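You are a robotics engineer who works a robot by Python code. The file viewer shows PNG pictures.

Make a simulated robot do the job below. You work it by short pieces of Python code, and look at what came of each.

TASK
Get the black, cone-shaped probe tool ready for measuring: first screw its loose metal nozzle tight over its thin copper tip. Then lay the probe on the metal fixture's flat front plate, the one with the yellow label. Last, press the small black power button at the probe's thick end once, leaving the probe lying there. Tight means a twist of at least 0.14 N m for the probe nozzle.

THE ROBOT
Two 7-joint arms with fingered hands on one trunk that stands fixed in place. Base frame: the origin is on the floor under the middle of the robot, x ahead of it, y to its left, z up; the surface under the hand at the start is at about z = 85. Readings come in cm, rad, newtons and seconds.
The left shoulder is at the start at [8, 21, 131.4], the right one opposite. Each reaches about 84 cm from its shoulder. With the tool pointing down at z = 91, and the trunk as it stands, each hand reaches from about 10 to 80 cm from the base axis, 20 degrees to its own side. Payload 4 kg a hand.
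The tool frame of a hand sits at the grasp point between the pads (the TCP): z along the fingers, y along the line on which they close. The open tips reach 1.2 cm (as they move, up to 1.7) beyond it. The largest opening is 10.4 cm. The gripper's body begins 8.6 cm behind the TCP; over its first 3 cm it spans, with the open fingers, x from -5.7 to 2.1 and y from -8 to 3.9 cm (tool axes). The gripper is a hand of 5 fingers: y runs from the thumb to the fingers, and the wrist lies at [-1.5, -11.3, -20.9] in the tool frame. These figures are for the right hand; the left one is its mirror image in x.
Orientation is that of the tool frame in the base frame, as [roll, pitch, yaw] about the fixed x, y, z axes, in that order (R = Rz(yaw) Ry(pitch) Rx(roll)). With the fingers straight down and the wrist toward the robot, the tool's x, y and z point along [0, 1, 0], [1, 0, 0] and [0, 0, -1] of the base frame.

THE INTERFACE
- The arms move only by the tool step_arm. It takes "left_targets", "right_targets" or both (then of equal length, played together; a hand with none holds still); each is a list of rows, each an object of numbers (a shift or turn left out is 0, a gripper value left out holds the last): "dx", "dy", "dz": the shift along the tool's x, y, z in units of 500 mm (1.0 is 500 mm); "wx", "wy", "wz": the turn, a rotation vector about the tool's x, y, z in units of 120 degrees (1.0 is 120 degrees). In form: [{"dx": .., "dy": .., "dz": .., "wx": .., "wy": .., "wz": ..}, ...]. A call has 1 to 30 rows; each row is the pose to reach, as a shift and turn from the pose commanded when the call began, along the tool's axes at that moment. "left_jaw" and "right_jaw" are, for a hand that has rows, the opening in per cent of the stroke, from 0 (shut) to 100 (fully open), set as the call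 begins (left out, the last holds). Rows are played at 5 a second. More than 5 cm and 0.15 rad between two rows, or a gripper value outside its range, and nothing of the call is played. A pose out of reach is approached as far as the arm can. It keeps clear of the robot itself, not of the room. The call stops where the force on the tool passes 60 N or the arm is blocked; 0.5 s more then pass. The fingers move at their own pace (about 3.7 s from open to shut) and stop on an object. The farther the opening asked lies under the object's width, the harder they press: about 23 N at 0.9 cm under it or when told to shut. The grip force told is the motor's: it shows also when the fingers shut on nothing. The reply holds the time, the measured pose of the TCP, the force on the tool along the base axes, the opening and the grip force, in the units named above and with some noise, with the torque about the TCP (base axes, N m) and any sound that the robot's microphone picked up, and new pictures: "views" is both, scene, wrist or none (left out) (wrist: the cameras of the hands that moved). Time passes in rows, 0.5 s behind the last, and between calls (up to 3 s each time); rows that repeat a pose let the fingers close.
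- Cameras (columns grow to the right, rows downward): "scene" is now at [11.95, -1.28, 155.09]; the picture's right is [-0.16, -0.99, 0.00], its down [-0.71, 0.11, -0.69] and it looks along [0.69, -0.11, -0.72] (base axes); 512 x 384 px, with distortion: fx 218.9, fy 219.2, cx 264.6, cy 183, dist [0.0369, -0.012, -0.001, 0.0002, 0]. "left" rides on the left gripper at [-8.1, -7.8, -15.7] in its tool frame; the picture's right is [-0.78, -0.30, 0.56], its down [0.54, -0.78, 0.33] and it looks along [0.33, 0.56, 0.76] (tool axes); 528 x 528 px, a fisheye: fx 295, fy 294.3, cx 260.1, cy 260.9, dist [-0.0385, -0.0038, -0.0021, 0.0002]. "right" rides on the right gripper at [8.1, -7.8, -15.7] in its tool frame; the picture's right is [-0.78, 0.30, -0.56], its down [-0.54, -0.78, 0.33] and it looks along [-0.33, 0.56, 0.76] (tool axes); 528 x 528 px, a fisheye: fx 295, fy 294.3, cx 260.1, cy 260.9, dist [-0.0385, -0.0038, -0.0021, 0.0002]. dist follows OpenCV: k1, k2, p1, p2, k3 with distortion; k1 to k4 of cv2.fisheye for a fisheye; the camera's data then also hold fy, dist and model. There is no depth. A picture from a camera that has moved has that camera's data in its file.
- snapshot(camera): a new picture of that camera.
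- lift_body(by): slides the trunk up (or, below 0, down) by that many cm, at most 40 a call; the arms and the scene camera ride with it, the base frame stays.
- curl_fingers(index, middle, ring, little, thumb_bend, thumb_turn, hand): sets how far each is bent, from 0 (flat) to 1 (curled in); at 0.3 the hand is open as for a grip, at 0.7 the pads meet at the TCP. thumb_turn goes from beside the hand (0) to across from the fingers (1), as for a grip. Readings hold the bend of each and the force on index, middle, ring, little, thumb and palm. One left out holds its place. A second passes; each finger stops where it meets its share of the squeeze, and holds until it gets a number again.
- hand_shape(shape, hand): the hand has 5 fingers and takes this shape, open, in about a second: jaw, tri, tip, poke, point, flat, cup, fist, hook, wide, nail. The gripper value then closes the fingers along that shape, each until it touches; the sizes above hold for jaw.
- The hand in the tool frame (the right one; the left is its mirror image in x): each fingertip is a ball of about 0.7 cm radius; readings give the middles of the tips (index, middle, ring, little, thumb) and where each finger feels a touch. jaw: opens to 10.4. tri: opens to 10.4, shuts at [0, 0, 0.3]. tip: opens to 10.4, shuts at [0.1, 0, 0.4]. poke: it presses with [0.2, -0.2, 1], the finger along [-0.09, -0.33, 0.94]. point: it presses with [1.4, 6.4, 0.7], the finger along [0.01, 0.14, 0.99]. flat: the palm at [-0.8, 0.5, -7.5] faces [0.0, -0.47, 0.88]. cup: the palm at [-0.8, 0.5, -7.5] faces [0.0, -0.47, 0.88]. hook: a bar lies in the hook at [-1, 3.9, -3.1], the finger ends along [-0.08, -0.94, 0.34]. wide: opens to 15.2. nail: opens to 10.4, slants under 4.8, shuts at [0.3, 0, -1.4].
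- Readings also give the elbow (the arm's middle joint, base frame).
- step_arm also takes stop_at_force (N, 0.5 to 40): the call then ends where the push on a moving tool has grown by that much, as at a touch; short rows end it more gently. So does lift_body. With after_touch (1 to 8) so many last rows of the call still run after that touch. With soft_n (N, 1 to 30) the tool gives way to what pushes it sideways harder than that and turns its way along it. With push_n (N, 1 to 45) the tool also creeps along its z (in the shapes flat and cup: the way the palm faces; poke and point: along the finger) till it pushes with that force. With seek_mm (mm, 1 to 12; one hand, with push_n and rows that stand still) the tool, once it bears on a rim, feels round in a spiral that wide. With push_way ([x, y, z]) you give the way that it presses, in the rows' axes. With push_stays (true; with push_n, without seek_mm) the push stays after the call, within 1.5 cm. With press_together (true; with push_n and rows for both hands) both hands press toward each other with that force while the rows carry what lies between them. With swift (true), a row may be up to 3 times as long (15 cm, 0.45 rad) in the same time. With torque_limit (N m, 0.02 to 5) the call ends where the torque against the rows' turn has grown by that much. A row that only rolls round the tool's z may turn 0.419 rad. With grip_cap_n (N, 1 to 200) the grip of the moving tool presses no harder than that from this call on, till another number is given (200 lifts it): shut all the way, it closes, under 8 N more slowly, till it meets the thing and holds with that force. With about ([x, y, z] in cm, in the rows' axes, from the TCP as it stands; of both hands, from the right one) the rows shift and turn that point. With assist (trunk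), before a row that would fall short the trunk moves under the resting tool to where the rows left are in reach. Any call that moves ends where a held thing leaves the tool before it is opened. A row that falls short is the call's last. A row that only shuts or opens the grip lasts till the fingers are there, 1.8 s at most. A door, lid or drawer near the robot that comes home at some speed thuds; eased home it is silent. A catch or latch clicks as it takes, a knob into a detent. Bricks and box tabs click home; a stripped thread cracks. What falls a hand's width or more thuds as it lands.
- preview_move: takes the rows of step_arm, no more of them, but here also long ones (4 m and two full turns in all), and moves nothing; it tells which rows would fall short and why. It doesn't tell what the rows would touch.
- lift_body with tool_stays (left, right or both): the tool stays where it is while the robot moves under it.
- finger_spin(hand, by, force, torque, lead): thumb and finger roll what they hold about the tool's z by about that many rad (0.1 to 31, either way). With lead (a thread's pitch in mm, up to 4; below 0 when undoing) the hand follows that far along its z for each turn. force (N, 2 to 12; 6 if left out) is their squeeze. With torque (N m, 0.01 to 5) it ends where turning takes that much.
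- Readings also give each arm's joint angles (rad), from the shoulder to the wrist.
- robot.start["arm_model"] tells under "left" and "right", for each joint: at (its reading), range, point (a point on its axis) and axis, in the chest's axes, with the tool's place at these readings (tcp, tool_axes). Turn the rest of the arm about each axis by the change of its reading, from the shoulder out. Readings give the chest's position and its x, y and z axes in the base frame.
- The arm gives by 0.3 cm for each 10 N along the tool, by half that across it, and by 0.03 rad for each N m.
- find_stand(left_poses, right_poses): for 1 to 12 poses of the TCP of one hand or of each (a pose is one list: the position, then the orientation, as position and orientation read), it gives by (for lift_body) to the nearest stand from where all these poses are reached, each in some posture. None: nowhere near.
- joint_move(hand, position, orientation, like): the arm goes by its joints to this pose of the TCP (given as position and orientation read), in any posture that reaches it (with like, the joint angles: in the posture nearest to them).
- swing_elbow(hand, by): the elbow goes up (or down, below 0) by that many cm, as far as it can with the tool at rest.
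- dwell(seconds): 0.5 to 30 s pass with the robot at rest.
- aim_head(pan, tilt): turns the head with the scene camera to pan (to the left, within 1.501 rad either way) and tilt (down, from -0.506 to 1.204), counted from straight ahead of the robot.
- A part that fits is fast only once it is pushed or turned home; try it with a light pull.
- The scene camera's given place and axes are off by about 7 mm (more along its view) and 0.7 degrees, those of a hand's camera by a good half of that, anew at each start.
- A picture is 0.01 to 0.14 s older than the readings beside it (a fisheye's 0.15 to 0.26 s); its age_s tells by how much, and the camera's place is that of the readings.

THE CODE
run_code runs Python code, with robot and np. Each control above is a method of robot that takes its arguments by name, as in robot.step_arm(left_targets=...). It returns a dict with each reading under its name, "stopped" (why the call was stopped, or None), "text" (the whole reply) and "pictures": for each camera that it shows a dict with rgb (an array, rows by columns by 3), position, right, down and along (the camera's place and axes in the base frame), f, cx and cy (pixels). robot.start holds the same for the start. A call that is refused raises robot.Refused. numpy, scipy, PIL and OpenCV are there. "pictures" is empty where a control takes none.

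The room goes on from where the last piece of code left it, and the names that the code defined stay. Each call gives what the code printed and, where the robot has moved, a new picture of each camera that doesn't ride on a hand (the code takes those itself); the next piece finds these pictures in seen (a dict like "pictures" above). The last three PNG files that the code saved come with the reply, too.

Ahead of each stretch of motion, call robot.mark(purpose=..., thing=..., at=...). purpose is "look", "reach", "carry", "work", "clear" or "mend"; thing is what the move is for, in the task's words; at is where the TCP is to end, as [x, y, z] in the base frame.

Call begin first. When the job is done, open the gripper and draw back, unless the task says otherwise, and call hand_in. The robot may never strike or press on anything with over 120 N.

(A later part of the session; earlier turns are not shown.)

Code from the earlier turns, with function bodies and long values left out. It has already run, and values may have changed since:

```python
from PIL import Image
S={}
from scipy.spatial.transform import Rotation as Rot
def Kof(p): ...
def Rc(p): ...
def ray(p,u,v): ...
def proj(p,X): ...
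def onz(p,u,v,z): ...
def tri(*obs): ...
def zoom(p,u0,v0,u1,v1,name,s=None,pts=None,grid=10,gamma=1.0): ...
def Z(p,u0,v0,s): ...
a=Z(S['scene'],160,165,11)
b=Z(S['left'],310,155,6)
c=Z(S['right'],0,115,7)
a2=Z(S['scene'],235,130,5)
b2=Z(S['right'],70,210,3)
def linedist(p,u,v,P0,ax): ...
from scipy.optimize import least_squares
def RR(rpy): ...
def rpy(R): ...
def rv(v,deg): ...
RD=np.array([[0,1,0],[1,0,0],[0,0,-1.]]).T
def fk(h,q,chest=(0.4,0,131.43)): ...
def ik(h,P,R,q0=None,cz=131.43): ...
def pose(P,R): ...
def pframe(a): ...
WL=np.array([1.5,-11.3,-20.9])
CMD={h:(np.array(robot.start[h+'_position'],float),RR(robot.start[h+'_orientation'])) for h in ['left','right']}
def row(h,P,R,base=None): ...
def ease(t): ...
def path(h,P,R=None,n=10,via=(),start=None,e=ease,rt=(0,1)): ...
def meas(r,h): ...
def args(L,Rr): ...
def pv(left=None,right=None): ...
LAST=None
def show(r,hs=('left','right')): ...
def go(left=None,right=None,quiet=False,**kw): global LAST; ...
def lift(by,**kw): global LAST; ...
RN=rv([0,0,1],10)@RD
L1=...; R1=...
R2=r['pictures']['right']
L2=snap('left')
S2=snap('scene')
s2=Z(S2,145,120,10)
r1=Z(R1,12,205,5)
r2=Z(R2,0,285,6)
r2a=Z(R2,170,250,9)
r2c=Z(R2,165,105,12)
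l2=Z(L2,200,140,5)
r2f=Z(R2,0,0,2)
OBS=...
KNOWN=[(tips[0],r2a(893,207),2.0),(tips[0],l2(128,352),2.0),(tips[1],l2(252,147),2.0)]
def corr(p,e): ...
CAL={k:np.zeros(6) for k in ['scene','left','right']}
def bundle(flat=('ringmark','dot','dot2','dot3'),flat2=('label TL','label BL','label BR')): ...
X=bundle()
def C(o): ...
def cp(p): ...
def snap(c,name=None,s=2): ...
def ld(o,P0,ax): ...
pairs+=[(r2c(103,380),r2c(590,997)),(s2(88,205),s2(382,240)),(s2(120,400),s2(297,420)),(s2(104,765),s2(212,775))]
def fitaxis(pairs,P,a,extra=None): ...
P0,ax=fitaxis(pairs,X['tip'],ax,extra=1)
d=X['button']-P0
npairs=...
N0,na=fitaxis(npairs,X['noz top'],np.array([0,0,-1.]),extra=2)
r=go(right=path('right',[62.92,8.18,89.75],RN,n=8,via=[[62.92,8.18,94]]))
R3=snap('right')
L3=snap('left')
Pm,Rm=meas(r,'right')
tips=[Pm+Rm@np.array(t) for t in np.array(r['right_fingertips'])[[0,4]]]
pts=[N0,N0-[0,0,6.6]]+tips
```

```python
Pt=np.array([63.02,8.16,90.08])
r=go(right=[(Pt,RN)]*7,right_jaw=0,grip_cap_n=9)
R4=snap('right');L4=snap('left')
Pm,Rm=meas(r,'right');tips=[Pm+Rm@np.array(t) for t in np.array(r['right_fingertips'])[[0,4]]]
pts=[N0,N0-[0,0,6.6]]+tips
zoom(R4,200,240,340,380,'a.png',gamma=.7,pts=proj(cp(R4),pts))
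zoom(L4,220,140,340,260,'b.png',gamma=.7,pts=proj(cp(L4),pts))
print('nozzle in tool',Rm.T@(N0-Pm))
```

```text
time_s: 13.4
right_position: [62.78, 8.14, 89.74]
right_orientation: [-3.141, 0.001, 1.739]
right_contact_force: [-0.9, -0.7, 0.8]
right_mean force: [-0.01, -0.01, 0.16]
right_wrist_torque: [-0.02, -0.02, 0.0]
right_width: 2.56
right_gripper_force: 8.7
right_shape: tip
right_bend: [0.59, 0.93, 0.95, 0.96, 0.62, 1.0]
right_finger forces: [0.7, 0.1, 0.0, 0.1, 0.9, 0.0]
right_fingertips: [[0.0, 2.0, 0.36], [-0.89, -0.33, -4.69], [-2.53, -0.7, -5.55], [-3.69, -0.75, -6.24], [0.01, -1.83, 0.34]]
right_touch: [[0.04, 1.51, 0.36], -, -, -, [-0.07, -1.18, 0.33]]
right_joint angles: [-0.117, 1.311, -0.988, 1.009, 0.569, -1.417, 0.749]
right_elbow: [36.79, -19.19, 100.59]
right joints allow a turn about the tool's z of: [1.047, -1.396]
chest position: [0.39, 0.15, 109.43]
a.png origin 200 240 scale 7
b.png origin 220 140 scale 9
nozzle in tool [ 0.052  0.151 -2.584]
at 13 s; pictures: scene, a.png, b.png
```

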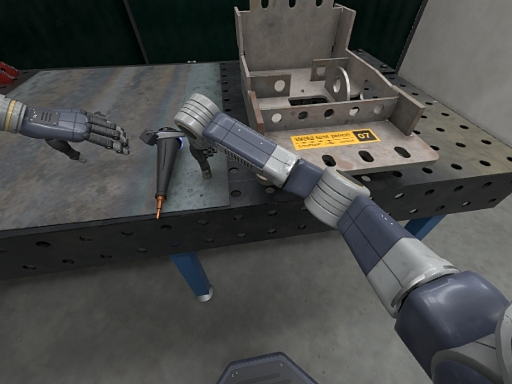

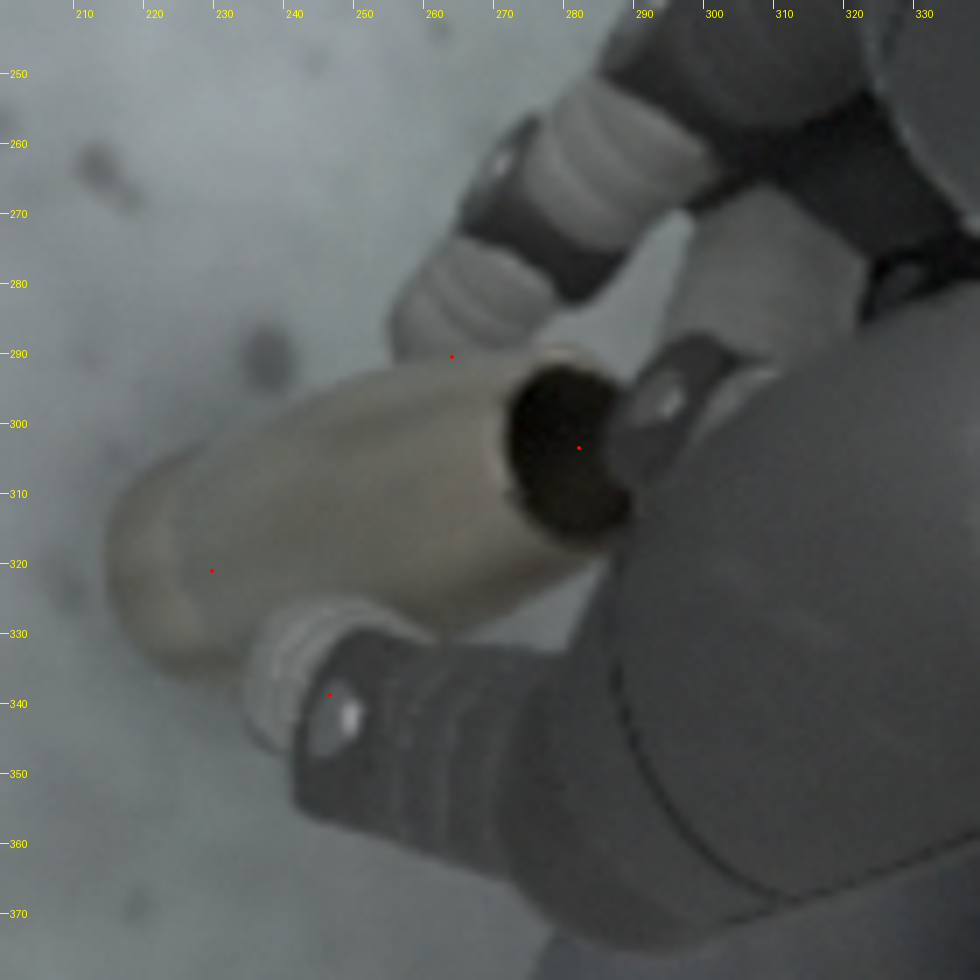

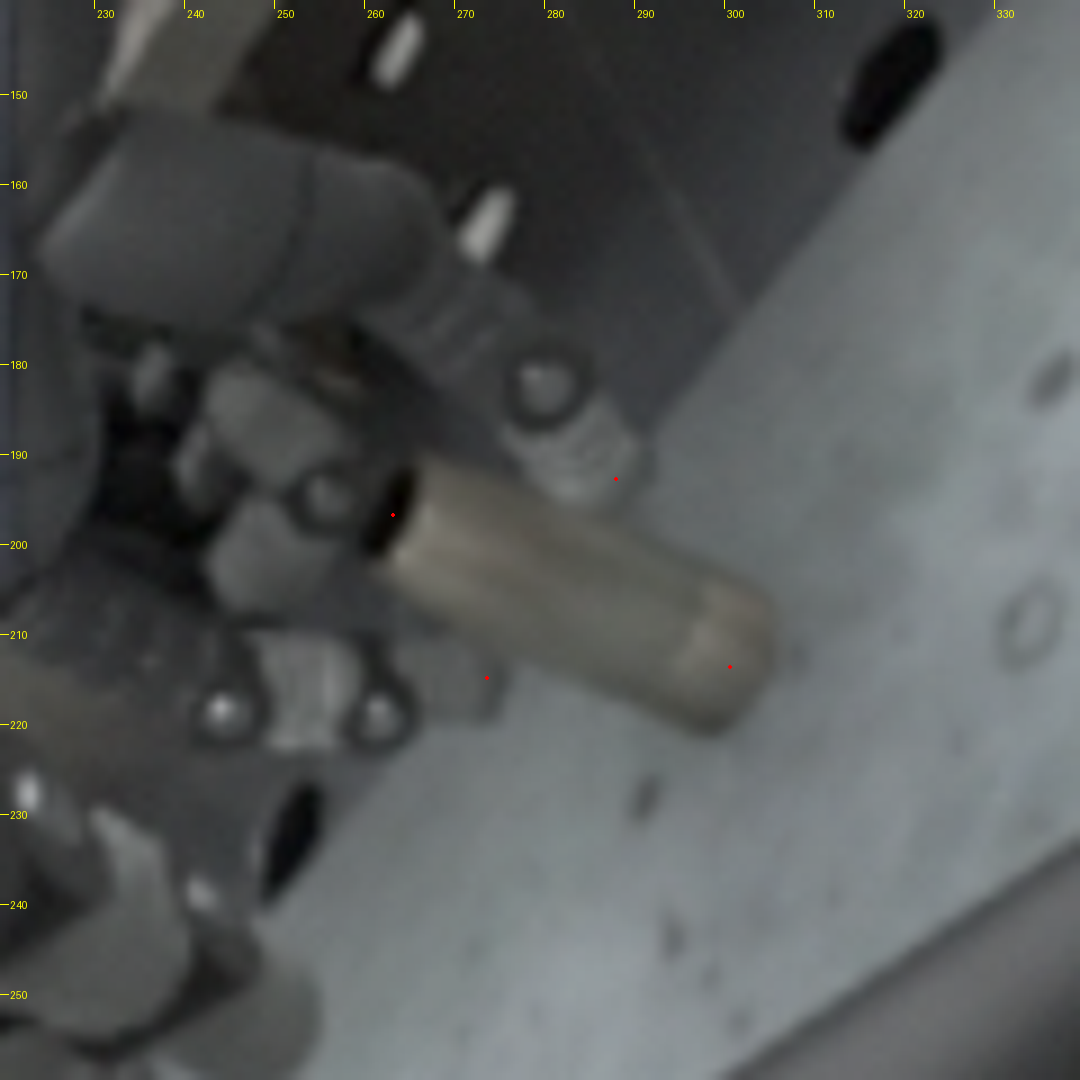

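```python
print([snap('right')['position'] for i in range(4)])
Fp=pframe(ax)
G=rv([1,0,0],-10)@rv([0,1,0],12)
Rpick=Fp@G;Ppick=P0+ax*21.8+Rpick[:,2]*0.3
print(Ppick,np.linalg.norm(Ppick+Rpick@WL-[8,21,109.4]))
pr=[CMD['right']]*2+path('right',[58,2,103],RN,n=16,via=[[63,8.16,99]])
pl=[CMD['left']]*2+path('left',Ppick,Rpick,n=16,via=[Ppick+[-4,2,11],Ppick+[-1,0.9,7]])
if pv(pl,pr):
    robot.mark(purpose='reach',thing='black cone-shaped probe tool',at=[float(x) for x in Ppick])
    r=go(pl,pr)
    L5=snap('left','l.png');R5=snap('right','r.png')
    Pm,Rm=meas(r,'left');print('axis in tool',Rm.T@(P0+ax*21.8-Pm),Rm.T@ax)
```

```text
[array([ 53.74,  14.83, 105.49]), array([ 53.74,  14.83, 105.49]), array([ 53.74,  14.83, 105.49]), array([ 53.74,  14.83, 105.49])]
[70.512 20.21  88.491] 59.218419813872906
every row is in reach
left fingertips at the last pose, as now bent (base frame): [[70.1, 15.0, 88.5], [71.7, 15.2, 89.2], [73.1, 15.2, 90.0], [74.1, 15.5, 92.0], [70.8, 25.3, 87.1]]
right fingertips at the last pose, as now bent (base frame): [[60.0, 2.4, 102.4], [57.7, 1.0, 107.4], [57.6, -0.6, 108.2], [57.8, -1.8, 108.9], [56.0, 1.7, 102.4]]
time_s: 17.5
left_position: [70.6, 20.19, 88.41]
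left_orientation: [2.958, -0.314, 0.044]
left_contact_force: [0.4, -1.0, -0.9]
left_wrist_torque: [0.05, -0.02, 0.02]
left_width: 8.95
left_gripper_force: 0.0
left_shape: jaw
left_bend: [0.35, 0.36, 0.36, 0.36, 0.36, 0.98]
left_finger forces: [0.0, 0.0, 0.0, 0.0, 0.0, 0.0]
left_fingertips: [[-0.62, 5.18, 0.48], [1.08, 5.16, 0.44], [2.68, 5.12, 0.0], [4.31, 5.2, -1.6], [0.0, -5.15, 0.32]]
left_joint angles: [0.321, 1.433, -0.744, 0.25, 1.599, -1.471, -1.847]
left_elbow: [35.53, 31.71, 104.04]
right_position: [57.84, 1.96, 102.75]
right_orientation: [-3.141, 0.001, 1.739]
right_contact_force: [0.5, 0.0, -0.4]
right_wrist_torque: [-0.01, 0.01, -0.01]
right_width: 2.55
right_gripper_force: 8.9
right_shape: tip
right_bend: [0.61, 1.0, 1.0, 1.0, 0.61, 1.0]
right_finger forces: [7.4, 0.0, 0.1, 0.1, 7.3, 0.0]
right_fingertips: [[-0.01, 1.87, 0.28], [-0.88, -0.15, -5.8], [-2.52, -0.43, -6.51], [-3.71, -0.54, -7.11], [-0.02, -1.75, 0.23]]
right_touch: [[-0.02, 1.52, 0.27], -, -, -, [-0.09, -1.11, 0.21]]
right_joint angles: [0.04, 1.484, -0.871, 1.295, 0.723, -1.763, 0.726]
right_elbow: [37.63, -23.67, 105.33]
left joints allow a turn about the tool's z of: [0.0, -3.491]
right joints allow a turn about the tool's z of: [1.396, -1.92]
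chest position: [0.47, 0.08, 109.37]
axis in tool [-0.06  -0.004 -0.406] [0.979 0.003 0.202]
at 17 s; pictures: scene, l.png, r.png
```

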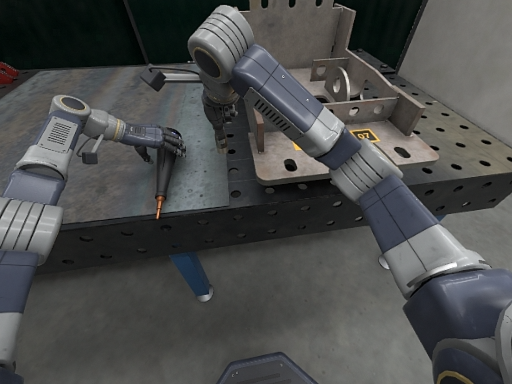

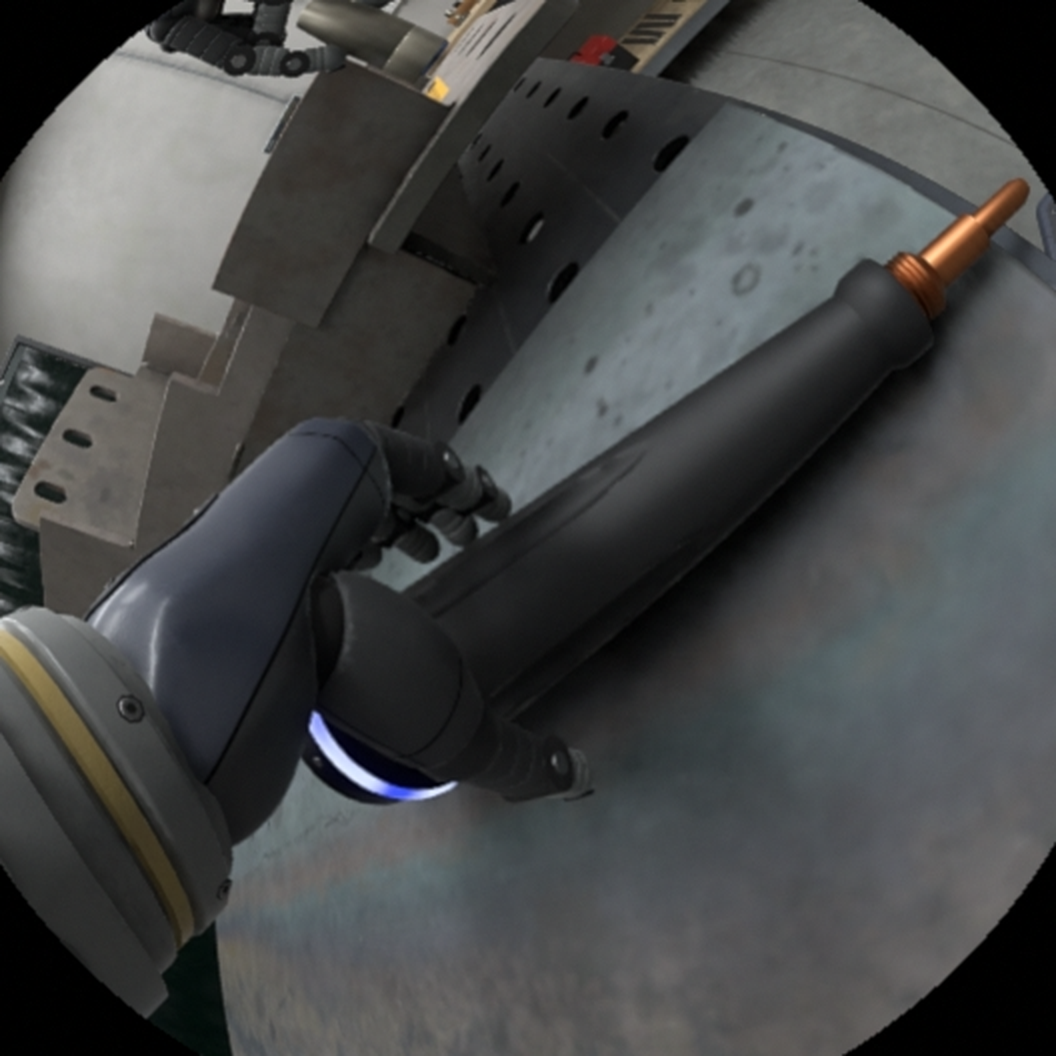

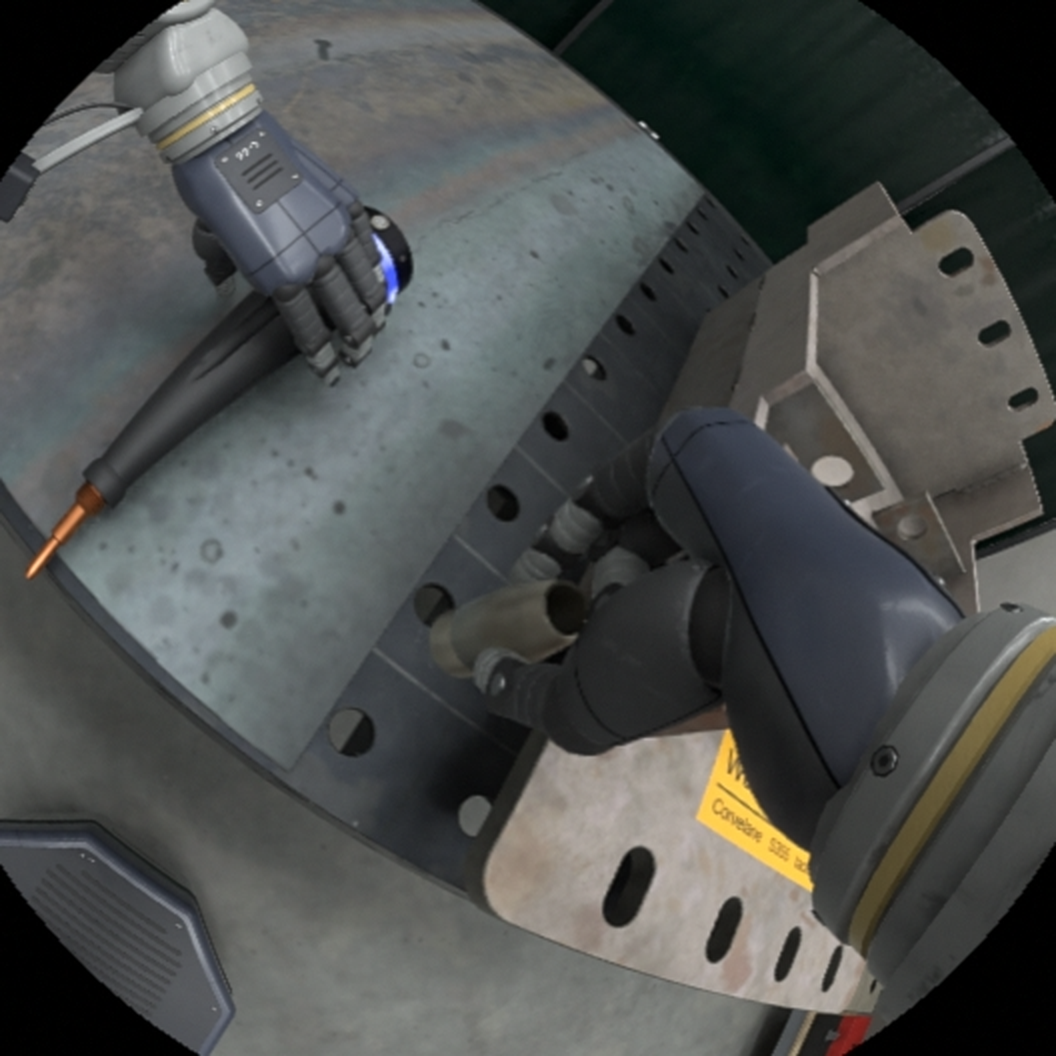

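```python
zoom(L5,400,70,528,198,'a.png',gamma=.7,pts=proj(cp(L5),[P0,P0+ax*2.75,P0+ax*6.45]))
r=go(left=[CMD['left']]*10,left_jaw=0)
L6=snap('left','l.png');R6=snap('right')
zoom(R6,0,70,230,300,'b.png',gamma=.7,pts=proj(cp(R6),[P0,X['button'],X['ringmark'],X['dot'],X['dot2'],X['dot3']]))
```

```text
a.png origin 400 70 scale 8
time_s: 23.2
left_position: [70.67, 20.17, 88.19]
left_orientation: [2.958, -0.314, 0.045]
left_contact_force: [0.7, 0.0, -0.1]
left_mean force: [0.0, -0.42, 0.1]
left_wrist_torque: [0.01, -0.03, 0.01]
left_width: 4.25
left_gripper_force: 23.0
left_shape: jaw
left_bend: [0.53, 0.51, 0.49, 0.52, 0.55, 1.0]
left_finger forces: [11.2, 6.2, 3.1, 2.2, 22.0, 0.1]
left_fingertips: [[-0.63, 2.88, 0.35], [1.02, 3.18, 0.35], [2.65, 3.36, 0.0], [4.26, 3.17, -1.19], [-0.07, -3.16, 0.25]]
left_touch: [[-0.53, 2.45, 0.33], [1.09, 2.66, 0.28], [2.75, 2.97, 0.04], [4.18, 2.86, -1.0], [-0.08, -2.63, 0.2]]
left_joint angles: [0.325, 1.428, -0.744, 0.26, 1.597, -1.47, -1.843]
left_elbow: [35.76, 31.66, 103.9]
left joints allow a turn about the tool's z of: [0.0, -3.491]
chest position: [0.52, 0.08, 109.37]
b.png origin 0 70 scale 4
at 23 s; pictures: scene, a.png, l.png, b.png
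```

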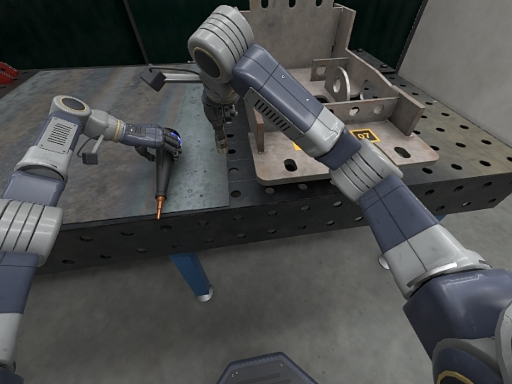

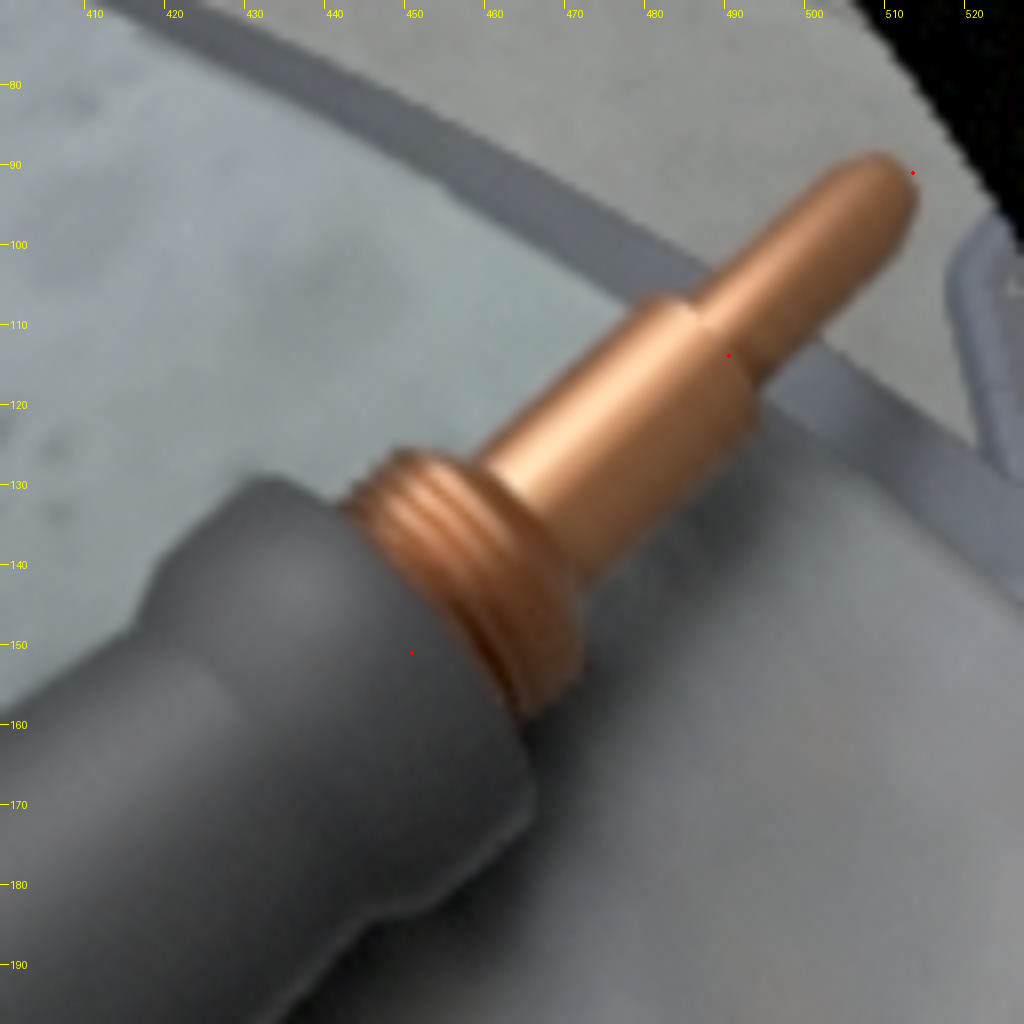

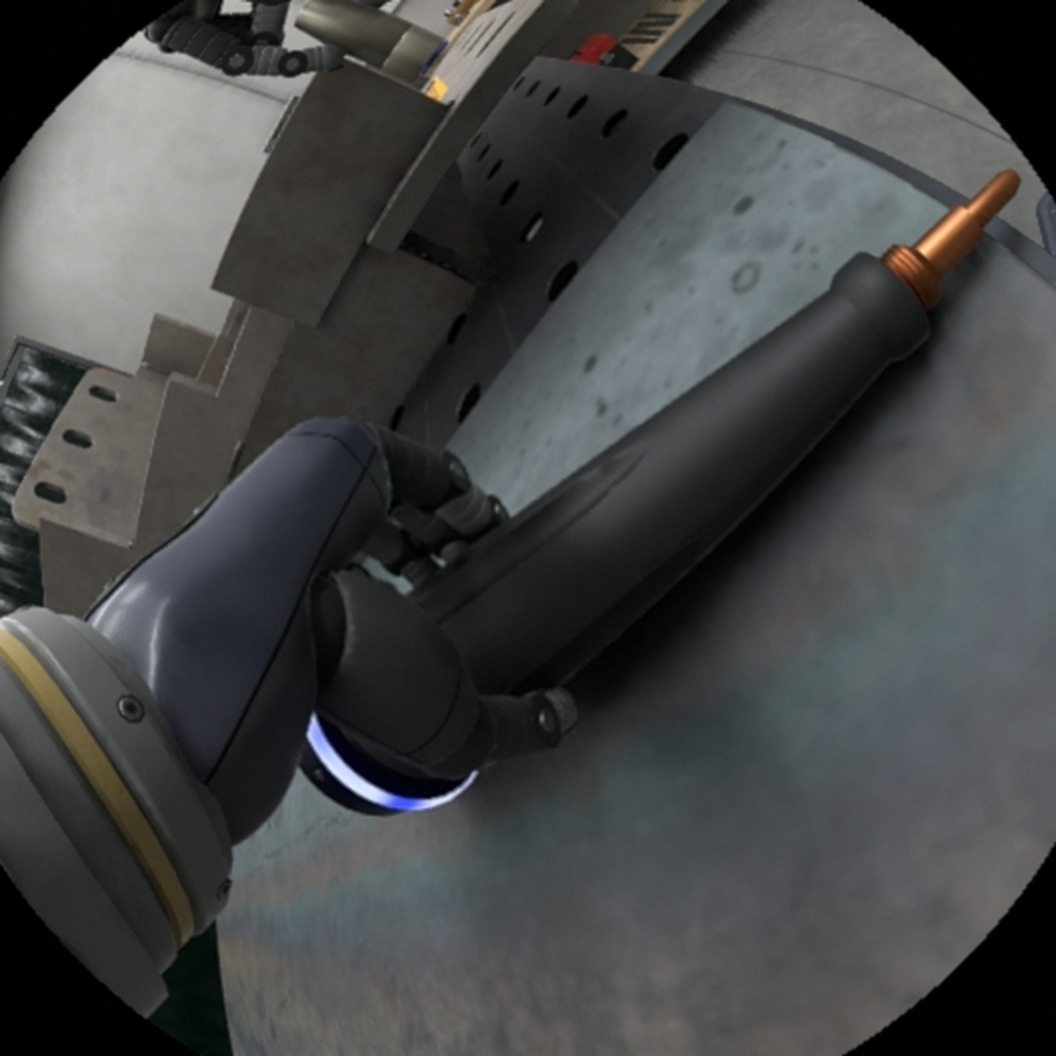

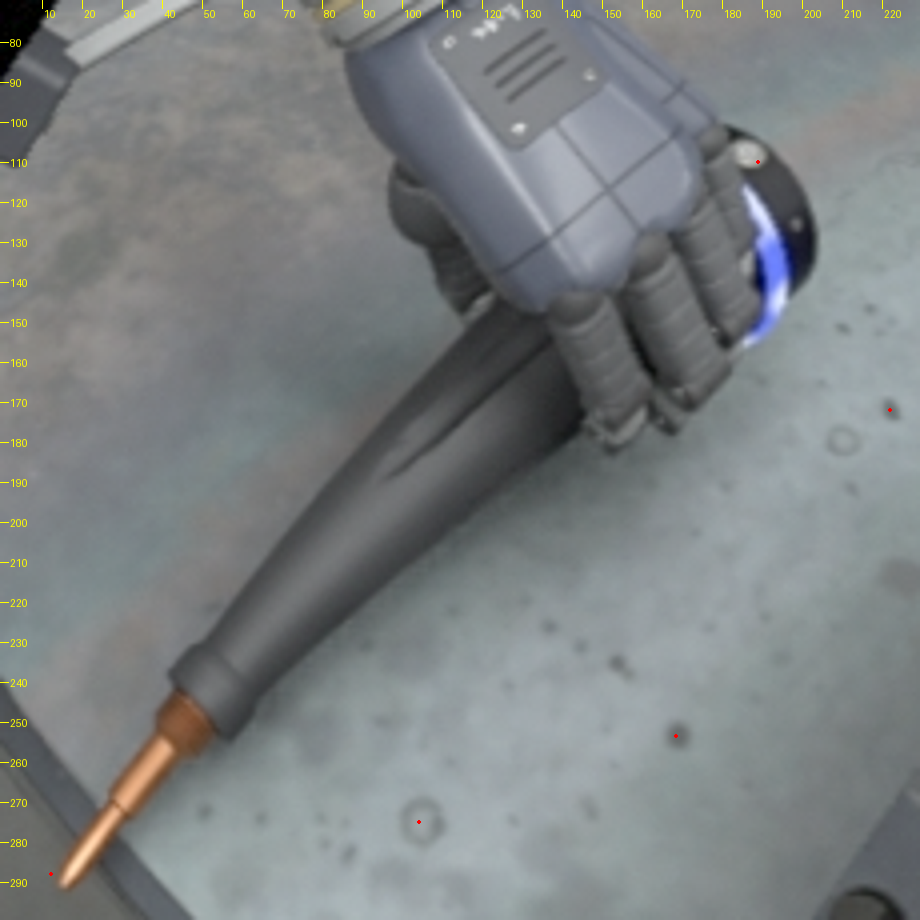

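```python
def Fup(deg):
    z=np.array([np.cos(np.radians(deg)),np.sin(np.radians(deg)),0]);x=np.array([0,0,-1.]);return np.array([x,np.cross(z,x),z]).T
ql=np.array(LAST['left_joint angles']);qr=np.array(LAST['right_joint angles'])
for cz in [121.4,126.4,131.4]:
  for B in [(58,8),(58,12)]:
    for deg in [-60,-75,-90]:
        Ru=Fup(deg)@G;Pu=np.array([B[0],B[1],95.6])
        q=ql
        for P_,R_ in path('left',Pu,Ru,n=6,start=(Ppick+[0,0,cz-109.4],Rpick)): q,e,pts=ik('left',P_,R_,q,cz)
        print(cz,B,deg,'L',q,round(e,2),'elbow',pts[3],'ang',np.degrees(Rot.from_matrix(Rpick.T@Ru).magnitude()).round())
    for z,yaw in [(123.5,10),(123.5,30),(115,30),(115,-15)]:
        q,e,pts=ik('right',np.array([B[0],B[1],z]),rv([0,0,1],yaw)@RD,qr,cz);print('     R',z,yaw,q,round(e,2))
```

```text
121.4 (58, 8) -60 L [ 0.319  0.036 -0.486  1.708  0.154 -0.342  1.308] 0.0 elbow [ 7.164 21.606 91.394] ang 141.0
121.4 (58, 8) -75 L [ 0.566  0.142 -0.595  1.618  1.013 -0.552  0.512] 0.0 elbow [ 9.718 23.28  91.513] ang 132.0
121.4 (58, 8) -90 L [ 0.657  0.324 -0.654  1.444  1.393 -0.798  0.235] 0.0 elbow [13.755 26.82  92.517] ang 124.0
     R 123.5 10 [-0.2    1.743 -0.855  0.914  0.742 -1.768  0.672] 0.0
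     R 123.5 30 [-0.139  1.711 -0.775  0.928  0.886 -1.679  0.335] 0.0
     R 115 30 [-0.067  1.503 -0.843  1.121  0.841 -1.592  0.406] 0.0
     R 115 -15 [-0.262  1.589 -0.963  0.962  0.542 -1.869  1.13 ] 0.0
121.4 (58, 12) -60 L [ 0.521  0.024 -0.543  1.719  0.535 -0.389  0.922] 0.0 elbow [ 6.742 21.336 91.404] ang 141.0
121.4 (58, 12) -75 L [ 0.681  0.156 -0.587  1.605  1.138 -0.653  0.393] 0.0 elbow [ 9.775 23.702 91.553] ang 132.0
121.4 (58, 12) -90 L [ 0.738  0.351 -0.635  1.411  1.455 -0.893  0.178] 0.0 elbow [13.838 27.743 92.738] ang 124.0
     R 123.5 10 [-0.323  1.779 -0.888  0.766  0.712 -1.717  0.681] 0.0
     R 123.5 30 [-0.252  1.746 -0.805  0.801  0.854 -1.63   0.346] 0.0
     R 115 30 [-0.176  1.538 -0.864  1.006  0.815 -1.552  0.429] 0.0
     R 115 -15 [-0.389  1.631 -0.988  0.791  0.529 -1.813  1.142] 0.0
126.4 (58, 8) -60 L [ 0.42   0.007 -0.578  1.565  0.337 -0.179  1.106] 0.0 elbow [ 6.33  21.333 96.424] ang 141.0
126.4 (58, 8) -75 L [ 0.59   0.113 -0.617  1.477  1.268 -0.482  0.203] 0.0 elbow [ 8.953 22.886 96.451] ang 132.0
126.4 (58, 8) -90 L [ 0.635  0.294 -0.639  1.303  1.531 -0.771  0.009] 0.0 elbow [13.181 26.15  97.281] ang 124.0
     R 123.5 10 [-0.157  1.619 -0.882  1.041  0.714 -1.736  0.73 ] 0.0
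     R 123.5 30 [-0.094  1.585 -0.812  1.054  0.864 -1.633  0.381] 0.0
     R 115 30 [-0.033  1.392 -0.895  1.19   0.802 -1.522  0.432] 0.0
     R 115 -15 [-0.235  1.475 -0.99   1.035  0.503 -1.825  1.18 ] 0.0
126.4 (58, 12) -60 L [ 0.596 -0.007 -0.603  1.575  0.881 -0.267  0.542] 0.0 elbow [ 5.958 20.841 96.445] ang 141.0
126.4 (58, 12) -75 L [ 0.687  0.127 -0.591  1.463  1.342 -0.6    0.123] 0.0 elbow [ 9.077 23.161 96.475] ang 132.0
126.4 (58, 12) -90 L [ 0.714  0.322 -0.617  1.269  1.564 -0.873 -0.028] 0.0 elbow [13.374 27.015 97.485] ang 124.0
     R 123.5 10 [-0.273  1.654 -0.908  0.904  0.689 -1.691  0.745] 0.0
     R 123.5 30 [-0.203  1.62  -0.836  0.936  0.835 -1.59   0.4  ] 0.0
     R 115 30 [-0.143  1.428 -0.909  1.078  0.778 -1.487  0.461] 0.0
     R 115 -15 [-0.359  1.518 -1.006  0.872  0.497 -1.775  1.198] 0.0
131.4 (58, 8) -60 L [ 0.492  0.01  -0.654  1.396  1.529 -0.055 -0.087] 0.0 elbow [  6.416  21.403 101.421] ang 141.0
131.4 (58, 8) -75 L [ 0.571  0.115 -0.61   1.308  1.597 -0.448 -0.162] 0.0 elbow [  9.031  22.883 101.454] ang 132.0
131.4 (58, 8) -90 L [ 0.585  0.293 -0.604  1.13   1.698 -0.761 -0.231] 0.0 elbow [ 13.401  25.8   102.261] ang 124.0
     R 123.5 10 [-0.122  1.501 -0.92   1.132  0.676 -1.687  0.775] 0.0
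     R 123.5 30 [-0.056  1.469 -0.858  1.145  0.83  -1.572  0.415] 0.0
     R 115 30 [-0.004  1.288 -0.951  1.23   0.756 -1.441  0.45 ] 0.0
     R 115 -15 [-0.214  1.368 -1.023  1.077  0.458 -1.766  1.225] 0.0
131.4 (58, 12) -60 L [ 0.591 -0.004 -0.601  1.406  1.543 -0.204 -0.135] 0.0 elbow [  6.035  20.897 101.44 ] ang 141.0
131.4 (58, 12) -75 L [ 0.662  0.128 -0.575  1.294  1.591 -0.572 -0.175] 0.0 elbow [  9.163  23.126 101.475] ang 132.0
131.4 (58, 12) -90 L [ 0.665  0.322 -0.585  1.095  1.699 -0.865 -0.247] 0.0 elbow [ 13.665  26.685 102.472] ang 124.0
     R 123.5 10 [-0.237  1.537 -0.939  1.001  0.655 -1.647  0.796] 0.0
     R 123.5 30 [-0.165  1.504 -0.877  1.031  0.804 -1.534  0.439] 0.0
     R 115 30 [-0.117  1.325 -0.958  1.119  0.735 -1.41   0.484] 0.0
     R 115 -15 [-0.339  1.414 -1.032  0.917  0.459 -1.721  1.246] 0.0
at 23 s; pictures: none, as the robot has not moved
```

```python
robot.mark(purpose='carry',thing='black cone-shaped probe tool',at=[58,10,95.6])
r=lift(12);show(r)
L7=snap('left','l.png');R7=snap('right','r.png');S7=snap('scene');M7=meas(r,'left')
print(CMD['left'][0],CMD['right'][0])
```

```text
time_s: 25.3
left_position: [70.59, 20.13, 100.22]
left_orientation: [2.963, -0.316, 0.041]
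left_contact_force: [0.0, -0.8, -5.1]
left_wrist_torque: [0.0, 0.08, -0.02]
left_width: 4.18
left_gripper_force: 23.3
left_shape: jaw
left_bend: [0.54, 0.51, 0.49, 0.53, 0.55, 1.0]
left_finger forces: [10.5, 6.3, 3.0, 0.9, 22.0, 0.1]
left_fingertips: [[-0.58, 2.73, 0.41], [0.97, 3.2, 0.44], [2.67, 3.52, 0.01], [4.39, 3.21, -1.13], [-0.01, -3.06, 0.35]]
left_touch: [[-0.51, 2.35, 0.33], [1.09, 2.82, 0.3], [2.85, 3.01, 0.06], [4.29, 2.68, -1.02], [0.07, -2.71, 0.11]]
left_joint angles: [0.34, 1.424, -0.796, 0.29, 1.641, -1.463, -1.829]
left_elbow: [35.31, 32.42, 115.69]
right_position: [57.93, 1.95, 114.65]
right_orientation: [-3.139, 0.003, 1.739]
right_contact_force: [-0.2, 0.3, -0.2]
right_wrist_torque: [0.04, -0.02, 0.01]
right_width: 2.56
right_gripper_force: 9.3
right_shape: tip
right_bend: [0.61, 1.0, 1.0, 1.0, 0.61, 1.0]
right_finger forces: [7.3, 0.0, 0.0, 0.1, 7.0, 0.0]
right_fingertips: [[-0.01, 1.87, 0.28], [-0.88, -0.15, -5.8], [-2.52, -0.43, -6.51], [-3.71, -0.54, -7.11], [-0.02, -1.75, 0.27]]
right_touch: [[0.0, 1.51, 0.31], -, -, -, [-0.08, -1.23, 0.19]]
right_joint angles: [0.042, 1.485, -0.873, 1.297, 0.724, -1.763, 0.73]
right_elbow: [37.69, -23.79, 117.67]
chest position: [0.49, 0.16, 121.48]
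[ 70.512  20.21  100.491] [ 58.   2. 115.]
at 25 s; pictures: scene, l.png, r.png
```

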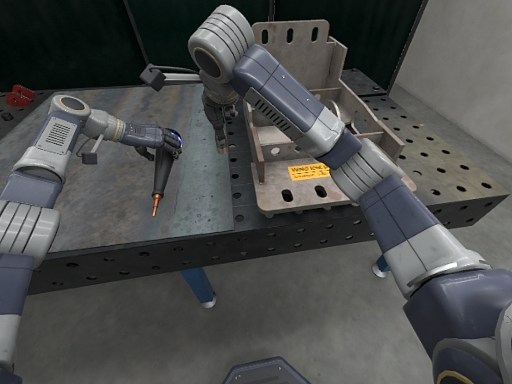

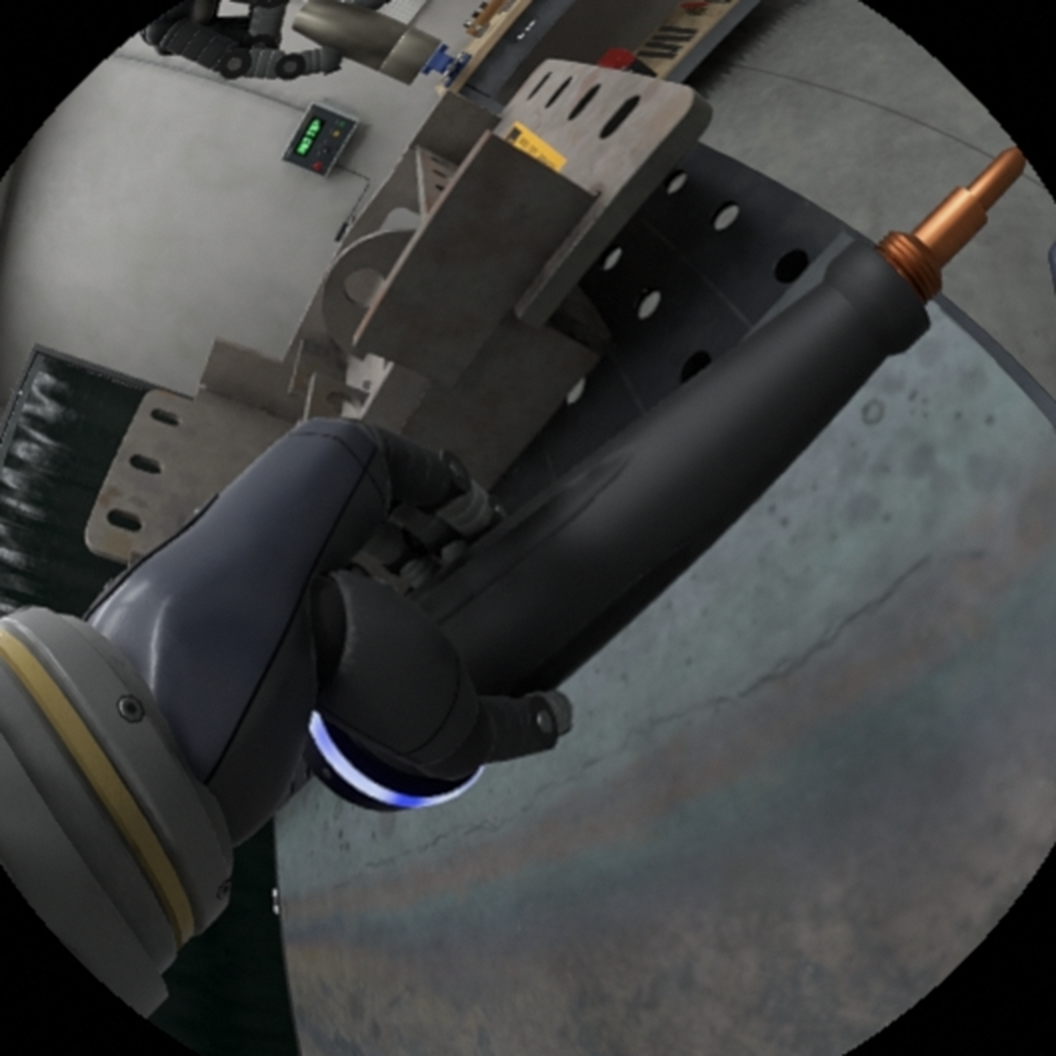

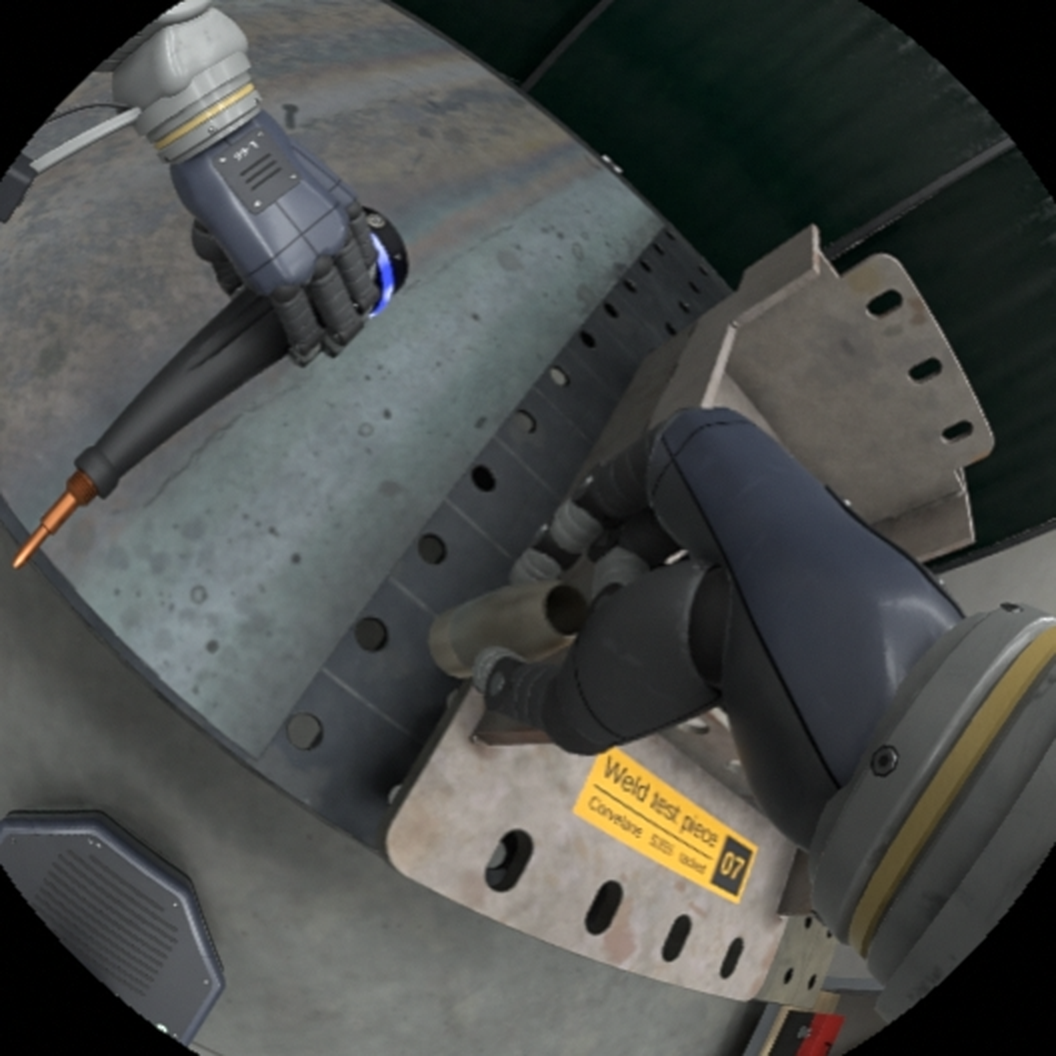

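```python
L8=snap('left');R8=snap('right');S8=snap('scene')
zoom(L8,400,60,528,188,'a.png',gamma=.7)
zoom(R8,0,80,220,300,'b.png',gamma=.7)
zoom(S8,125,120,205,225,'c.png',gamma=.7)
```

```text
a.png origin 400 60 scale 8
b.png origin 0 80 scale 5
c.png origin 125 120 scale 10
at 25 s; pictures: a.png, b.png, c.png
```

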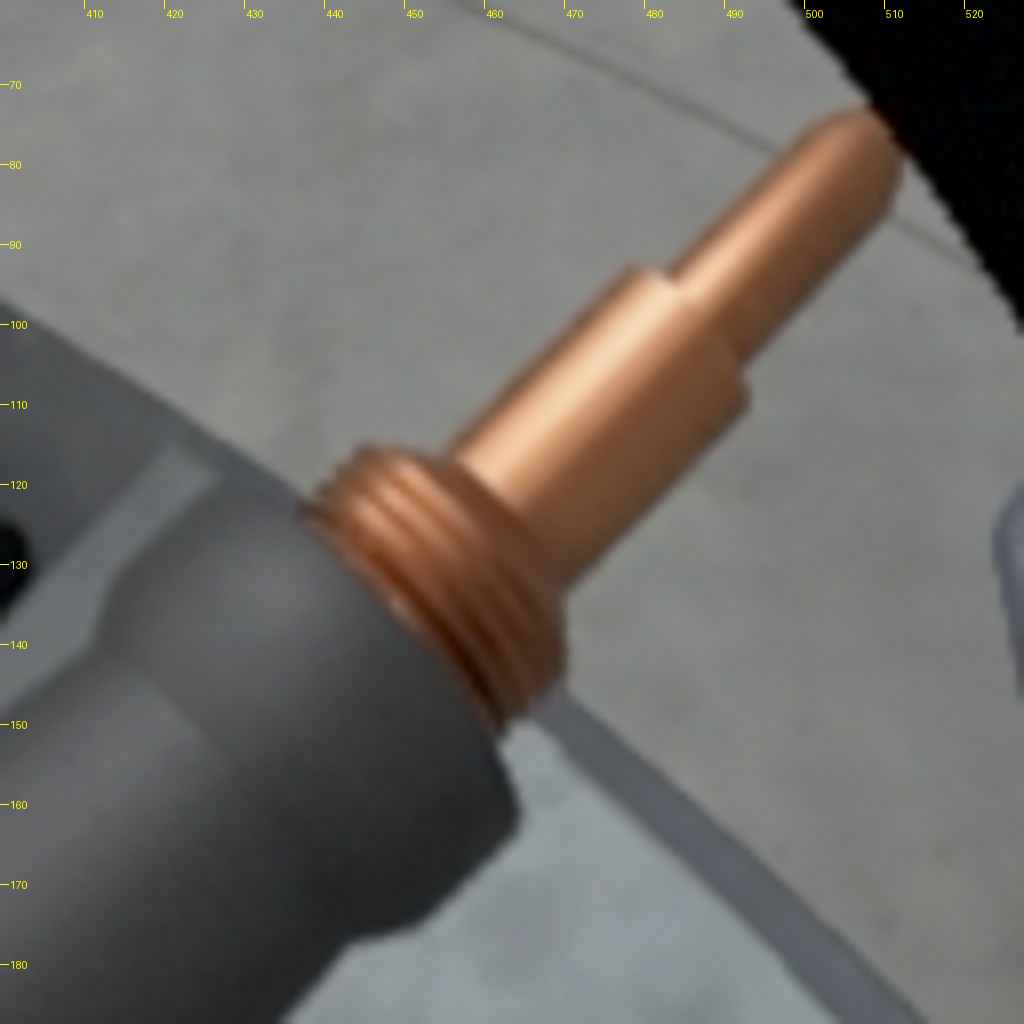

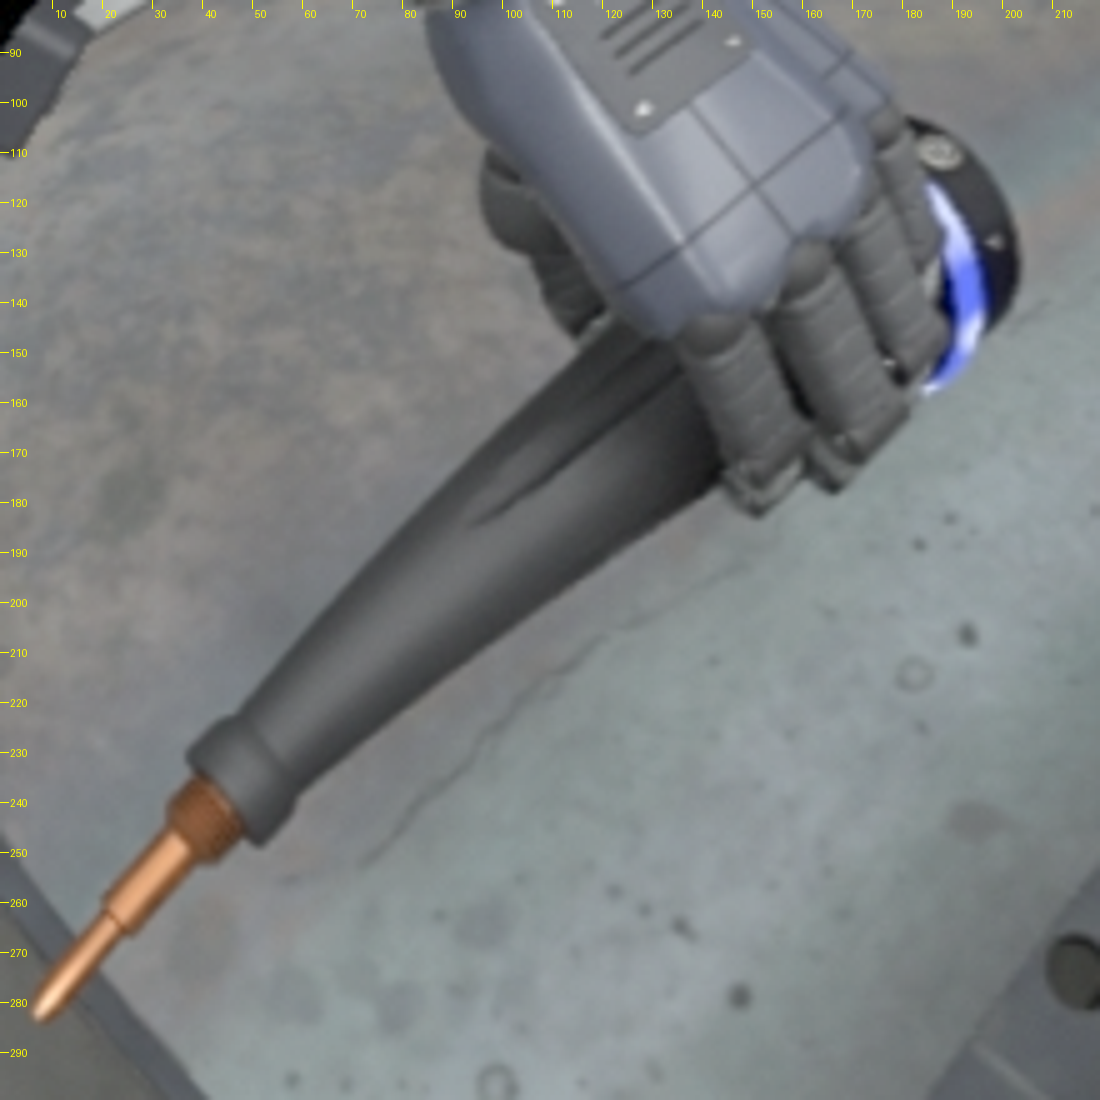

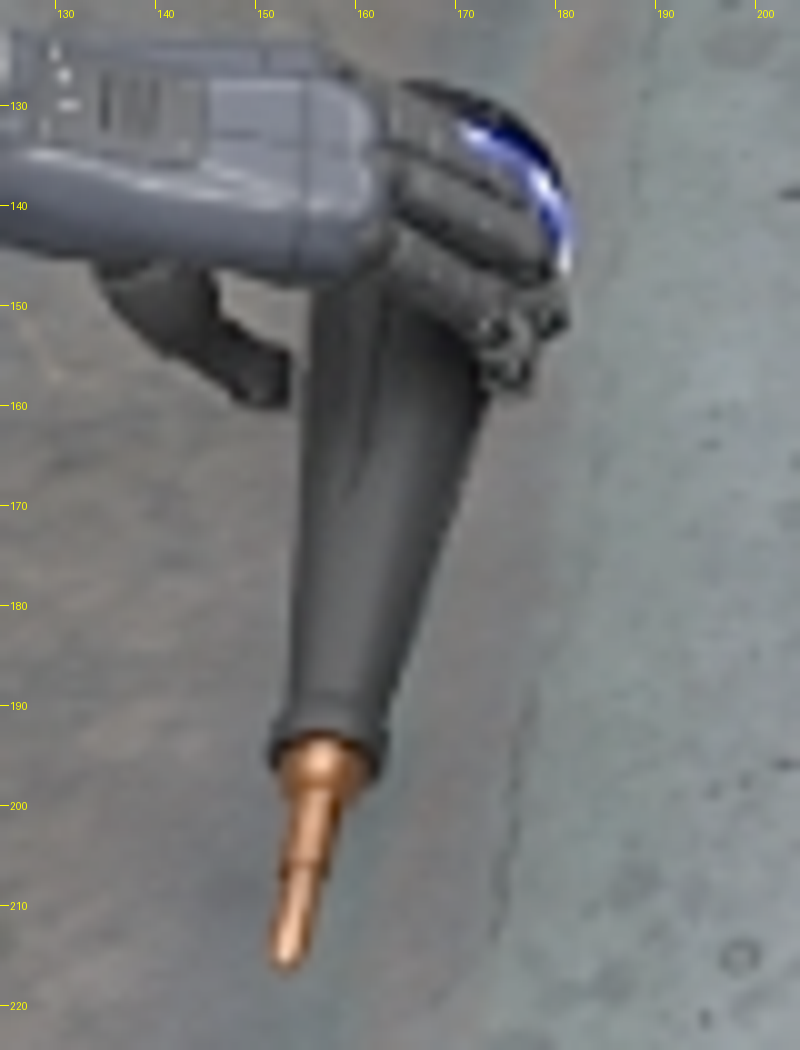

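```python
l8=Z(L8,400,60,8);r8=Z(R8,0,80,5);s8=Z(S8,125,120,10);l8f=Z(L7,0,0,2)
T,res=tri(C(l8(880,122)),C(r8(38,1018)),C(s8(287,962)));print(T,res)
pairs=[(l8(735,200),l8(818,283)),(l8(630,265),l8(752,405)),(l8(365,443),l8(565,675)),(l8(95,640),l8(350,945)),
(r8(103,903),r8(135,933)),(r8(186,757),r8(262,847)),(r8(400,515),r8(520,610)),(r8(560,365),r8(695,505)),
(s8(268,752),s8(388,762)),(s8(300,470),s8(462,495)),(s8(291,640),s8(410,652))]
Pa,aa=fitaxis(pairs,T,ax,extra=1)
Pm,Rm=M7
Tt=Rm.T@(Pa-Pm);at=Rm.T@aa;print('tip in tool',Tt,'axis',at,'grip pt',Tt+21.8*at)
```

```text
[48.72 20.59 99.62] [0.04 0.05 0.03]
left s 1.71 1.65 dia 0.74 off -0.02
left s 2.83 2.86 dia 1.15 off -0.03
left s 5.40 5.44 dia 1.85 off 0.01
left s 7.76 7.84 dia 2.39 off 0.03
right s 2.80 2.94 dia 1.00 off -0.00
right s 6.35 6.43 dia 2.70 off 0.02
right s 13.75 14.76 dia 3.72 off -0.18
right s 19.34 20.14 dia 5.11 off 0.04
scene s 6.34 6.52 dia 2.84 off 0.02
scene s 16.58 16.76 dia 4.33 off 0.05
scene s 10.23 10.44 dia 2.95 off 0.05
axis [48.722 20.598 99.6  ] [0.998 0.001 0.066]
tip in tool [-20.942  -0.242  -6.338] axis [ 0.968 -0.005  0.251] grip pt [ 0.161 -0.341 -0.873]
at 25 s; pictures: none, as the robot has not moved
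```

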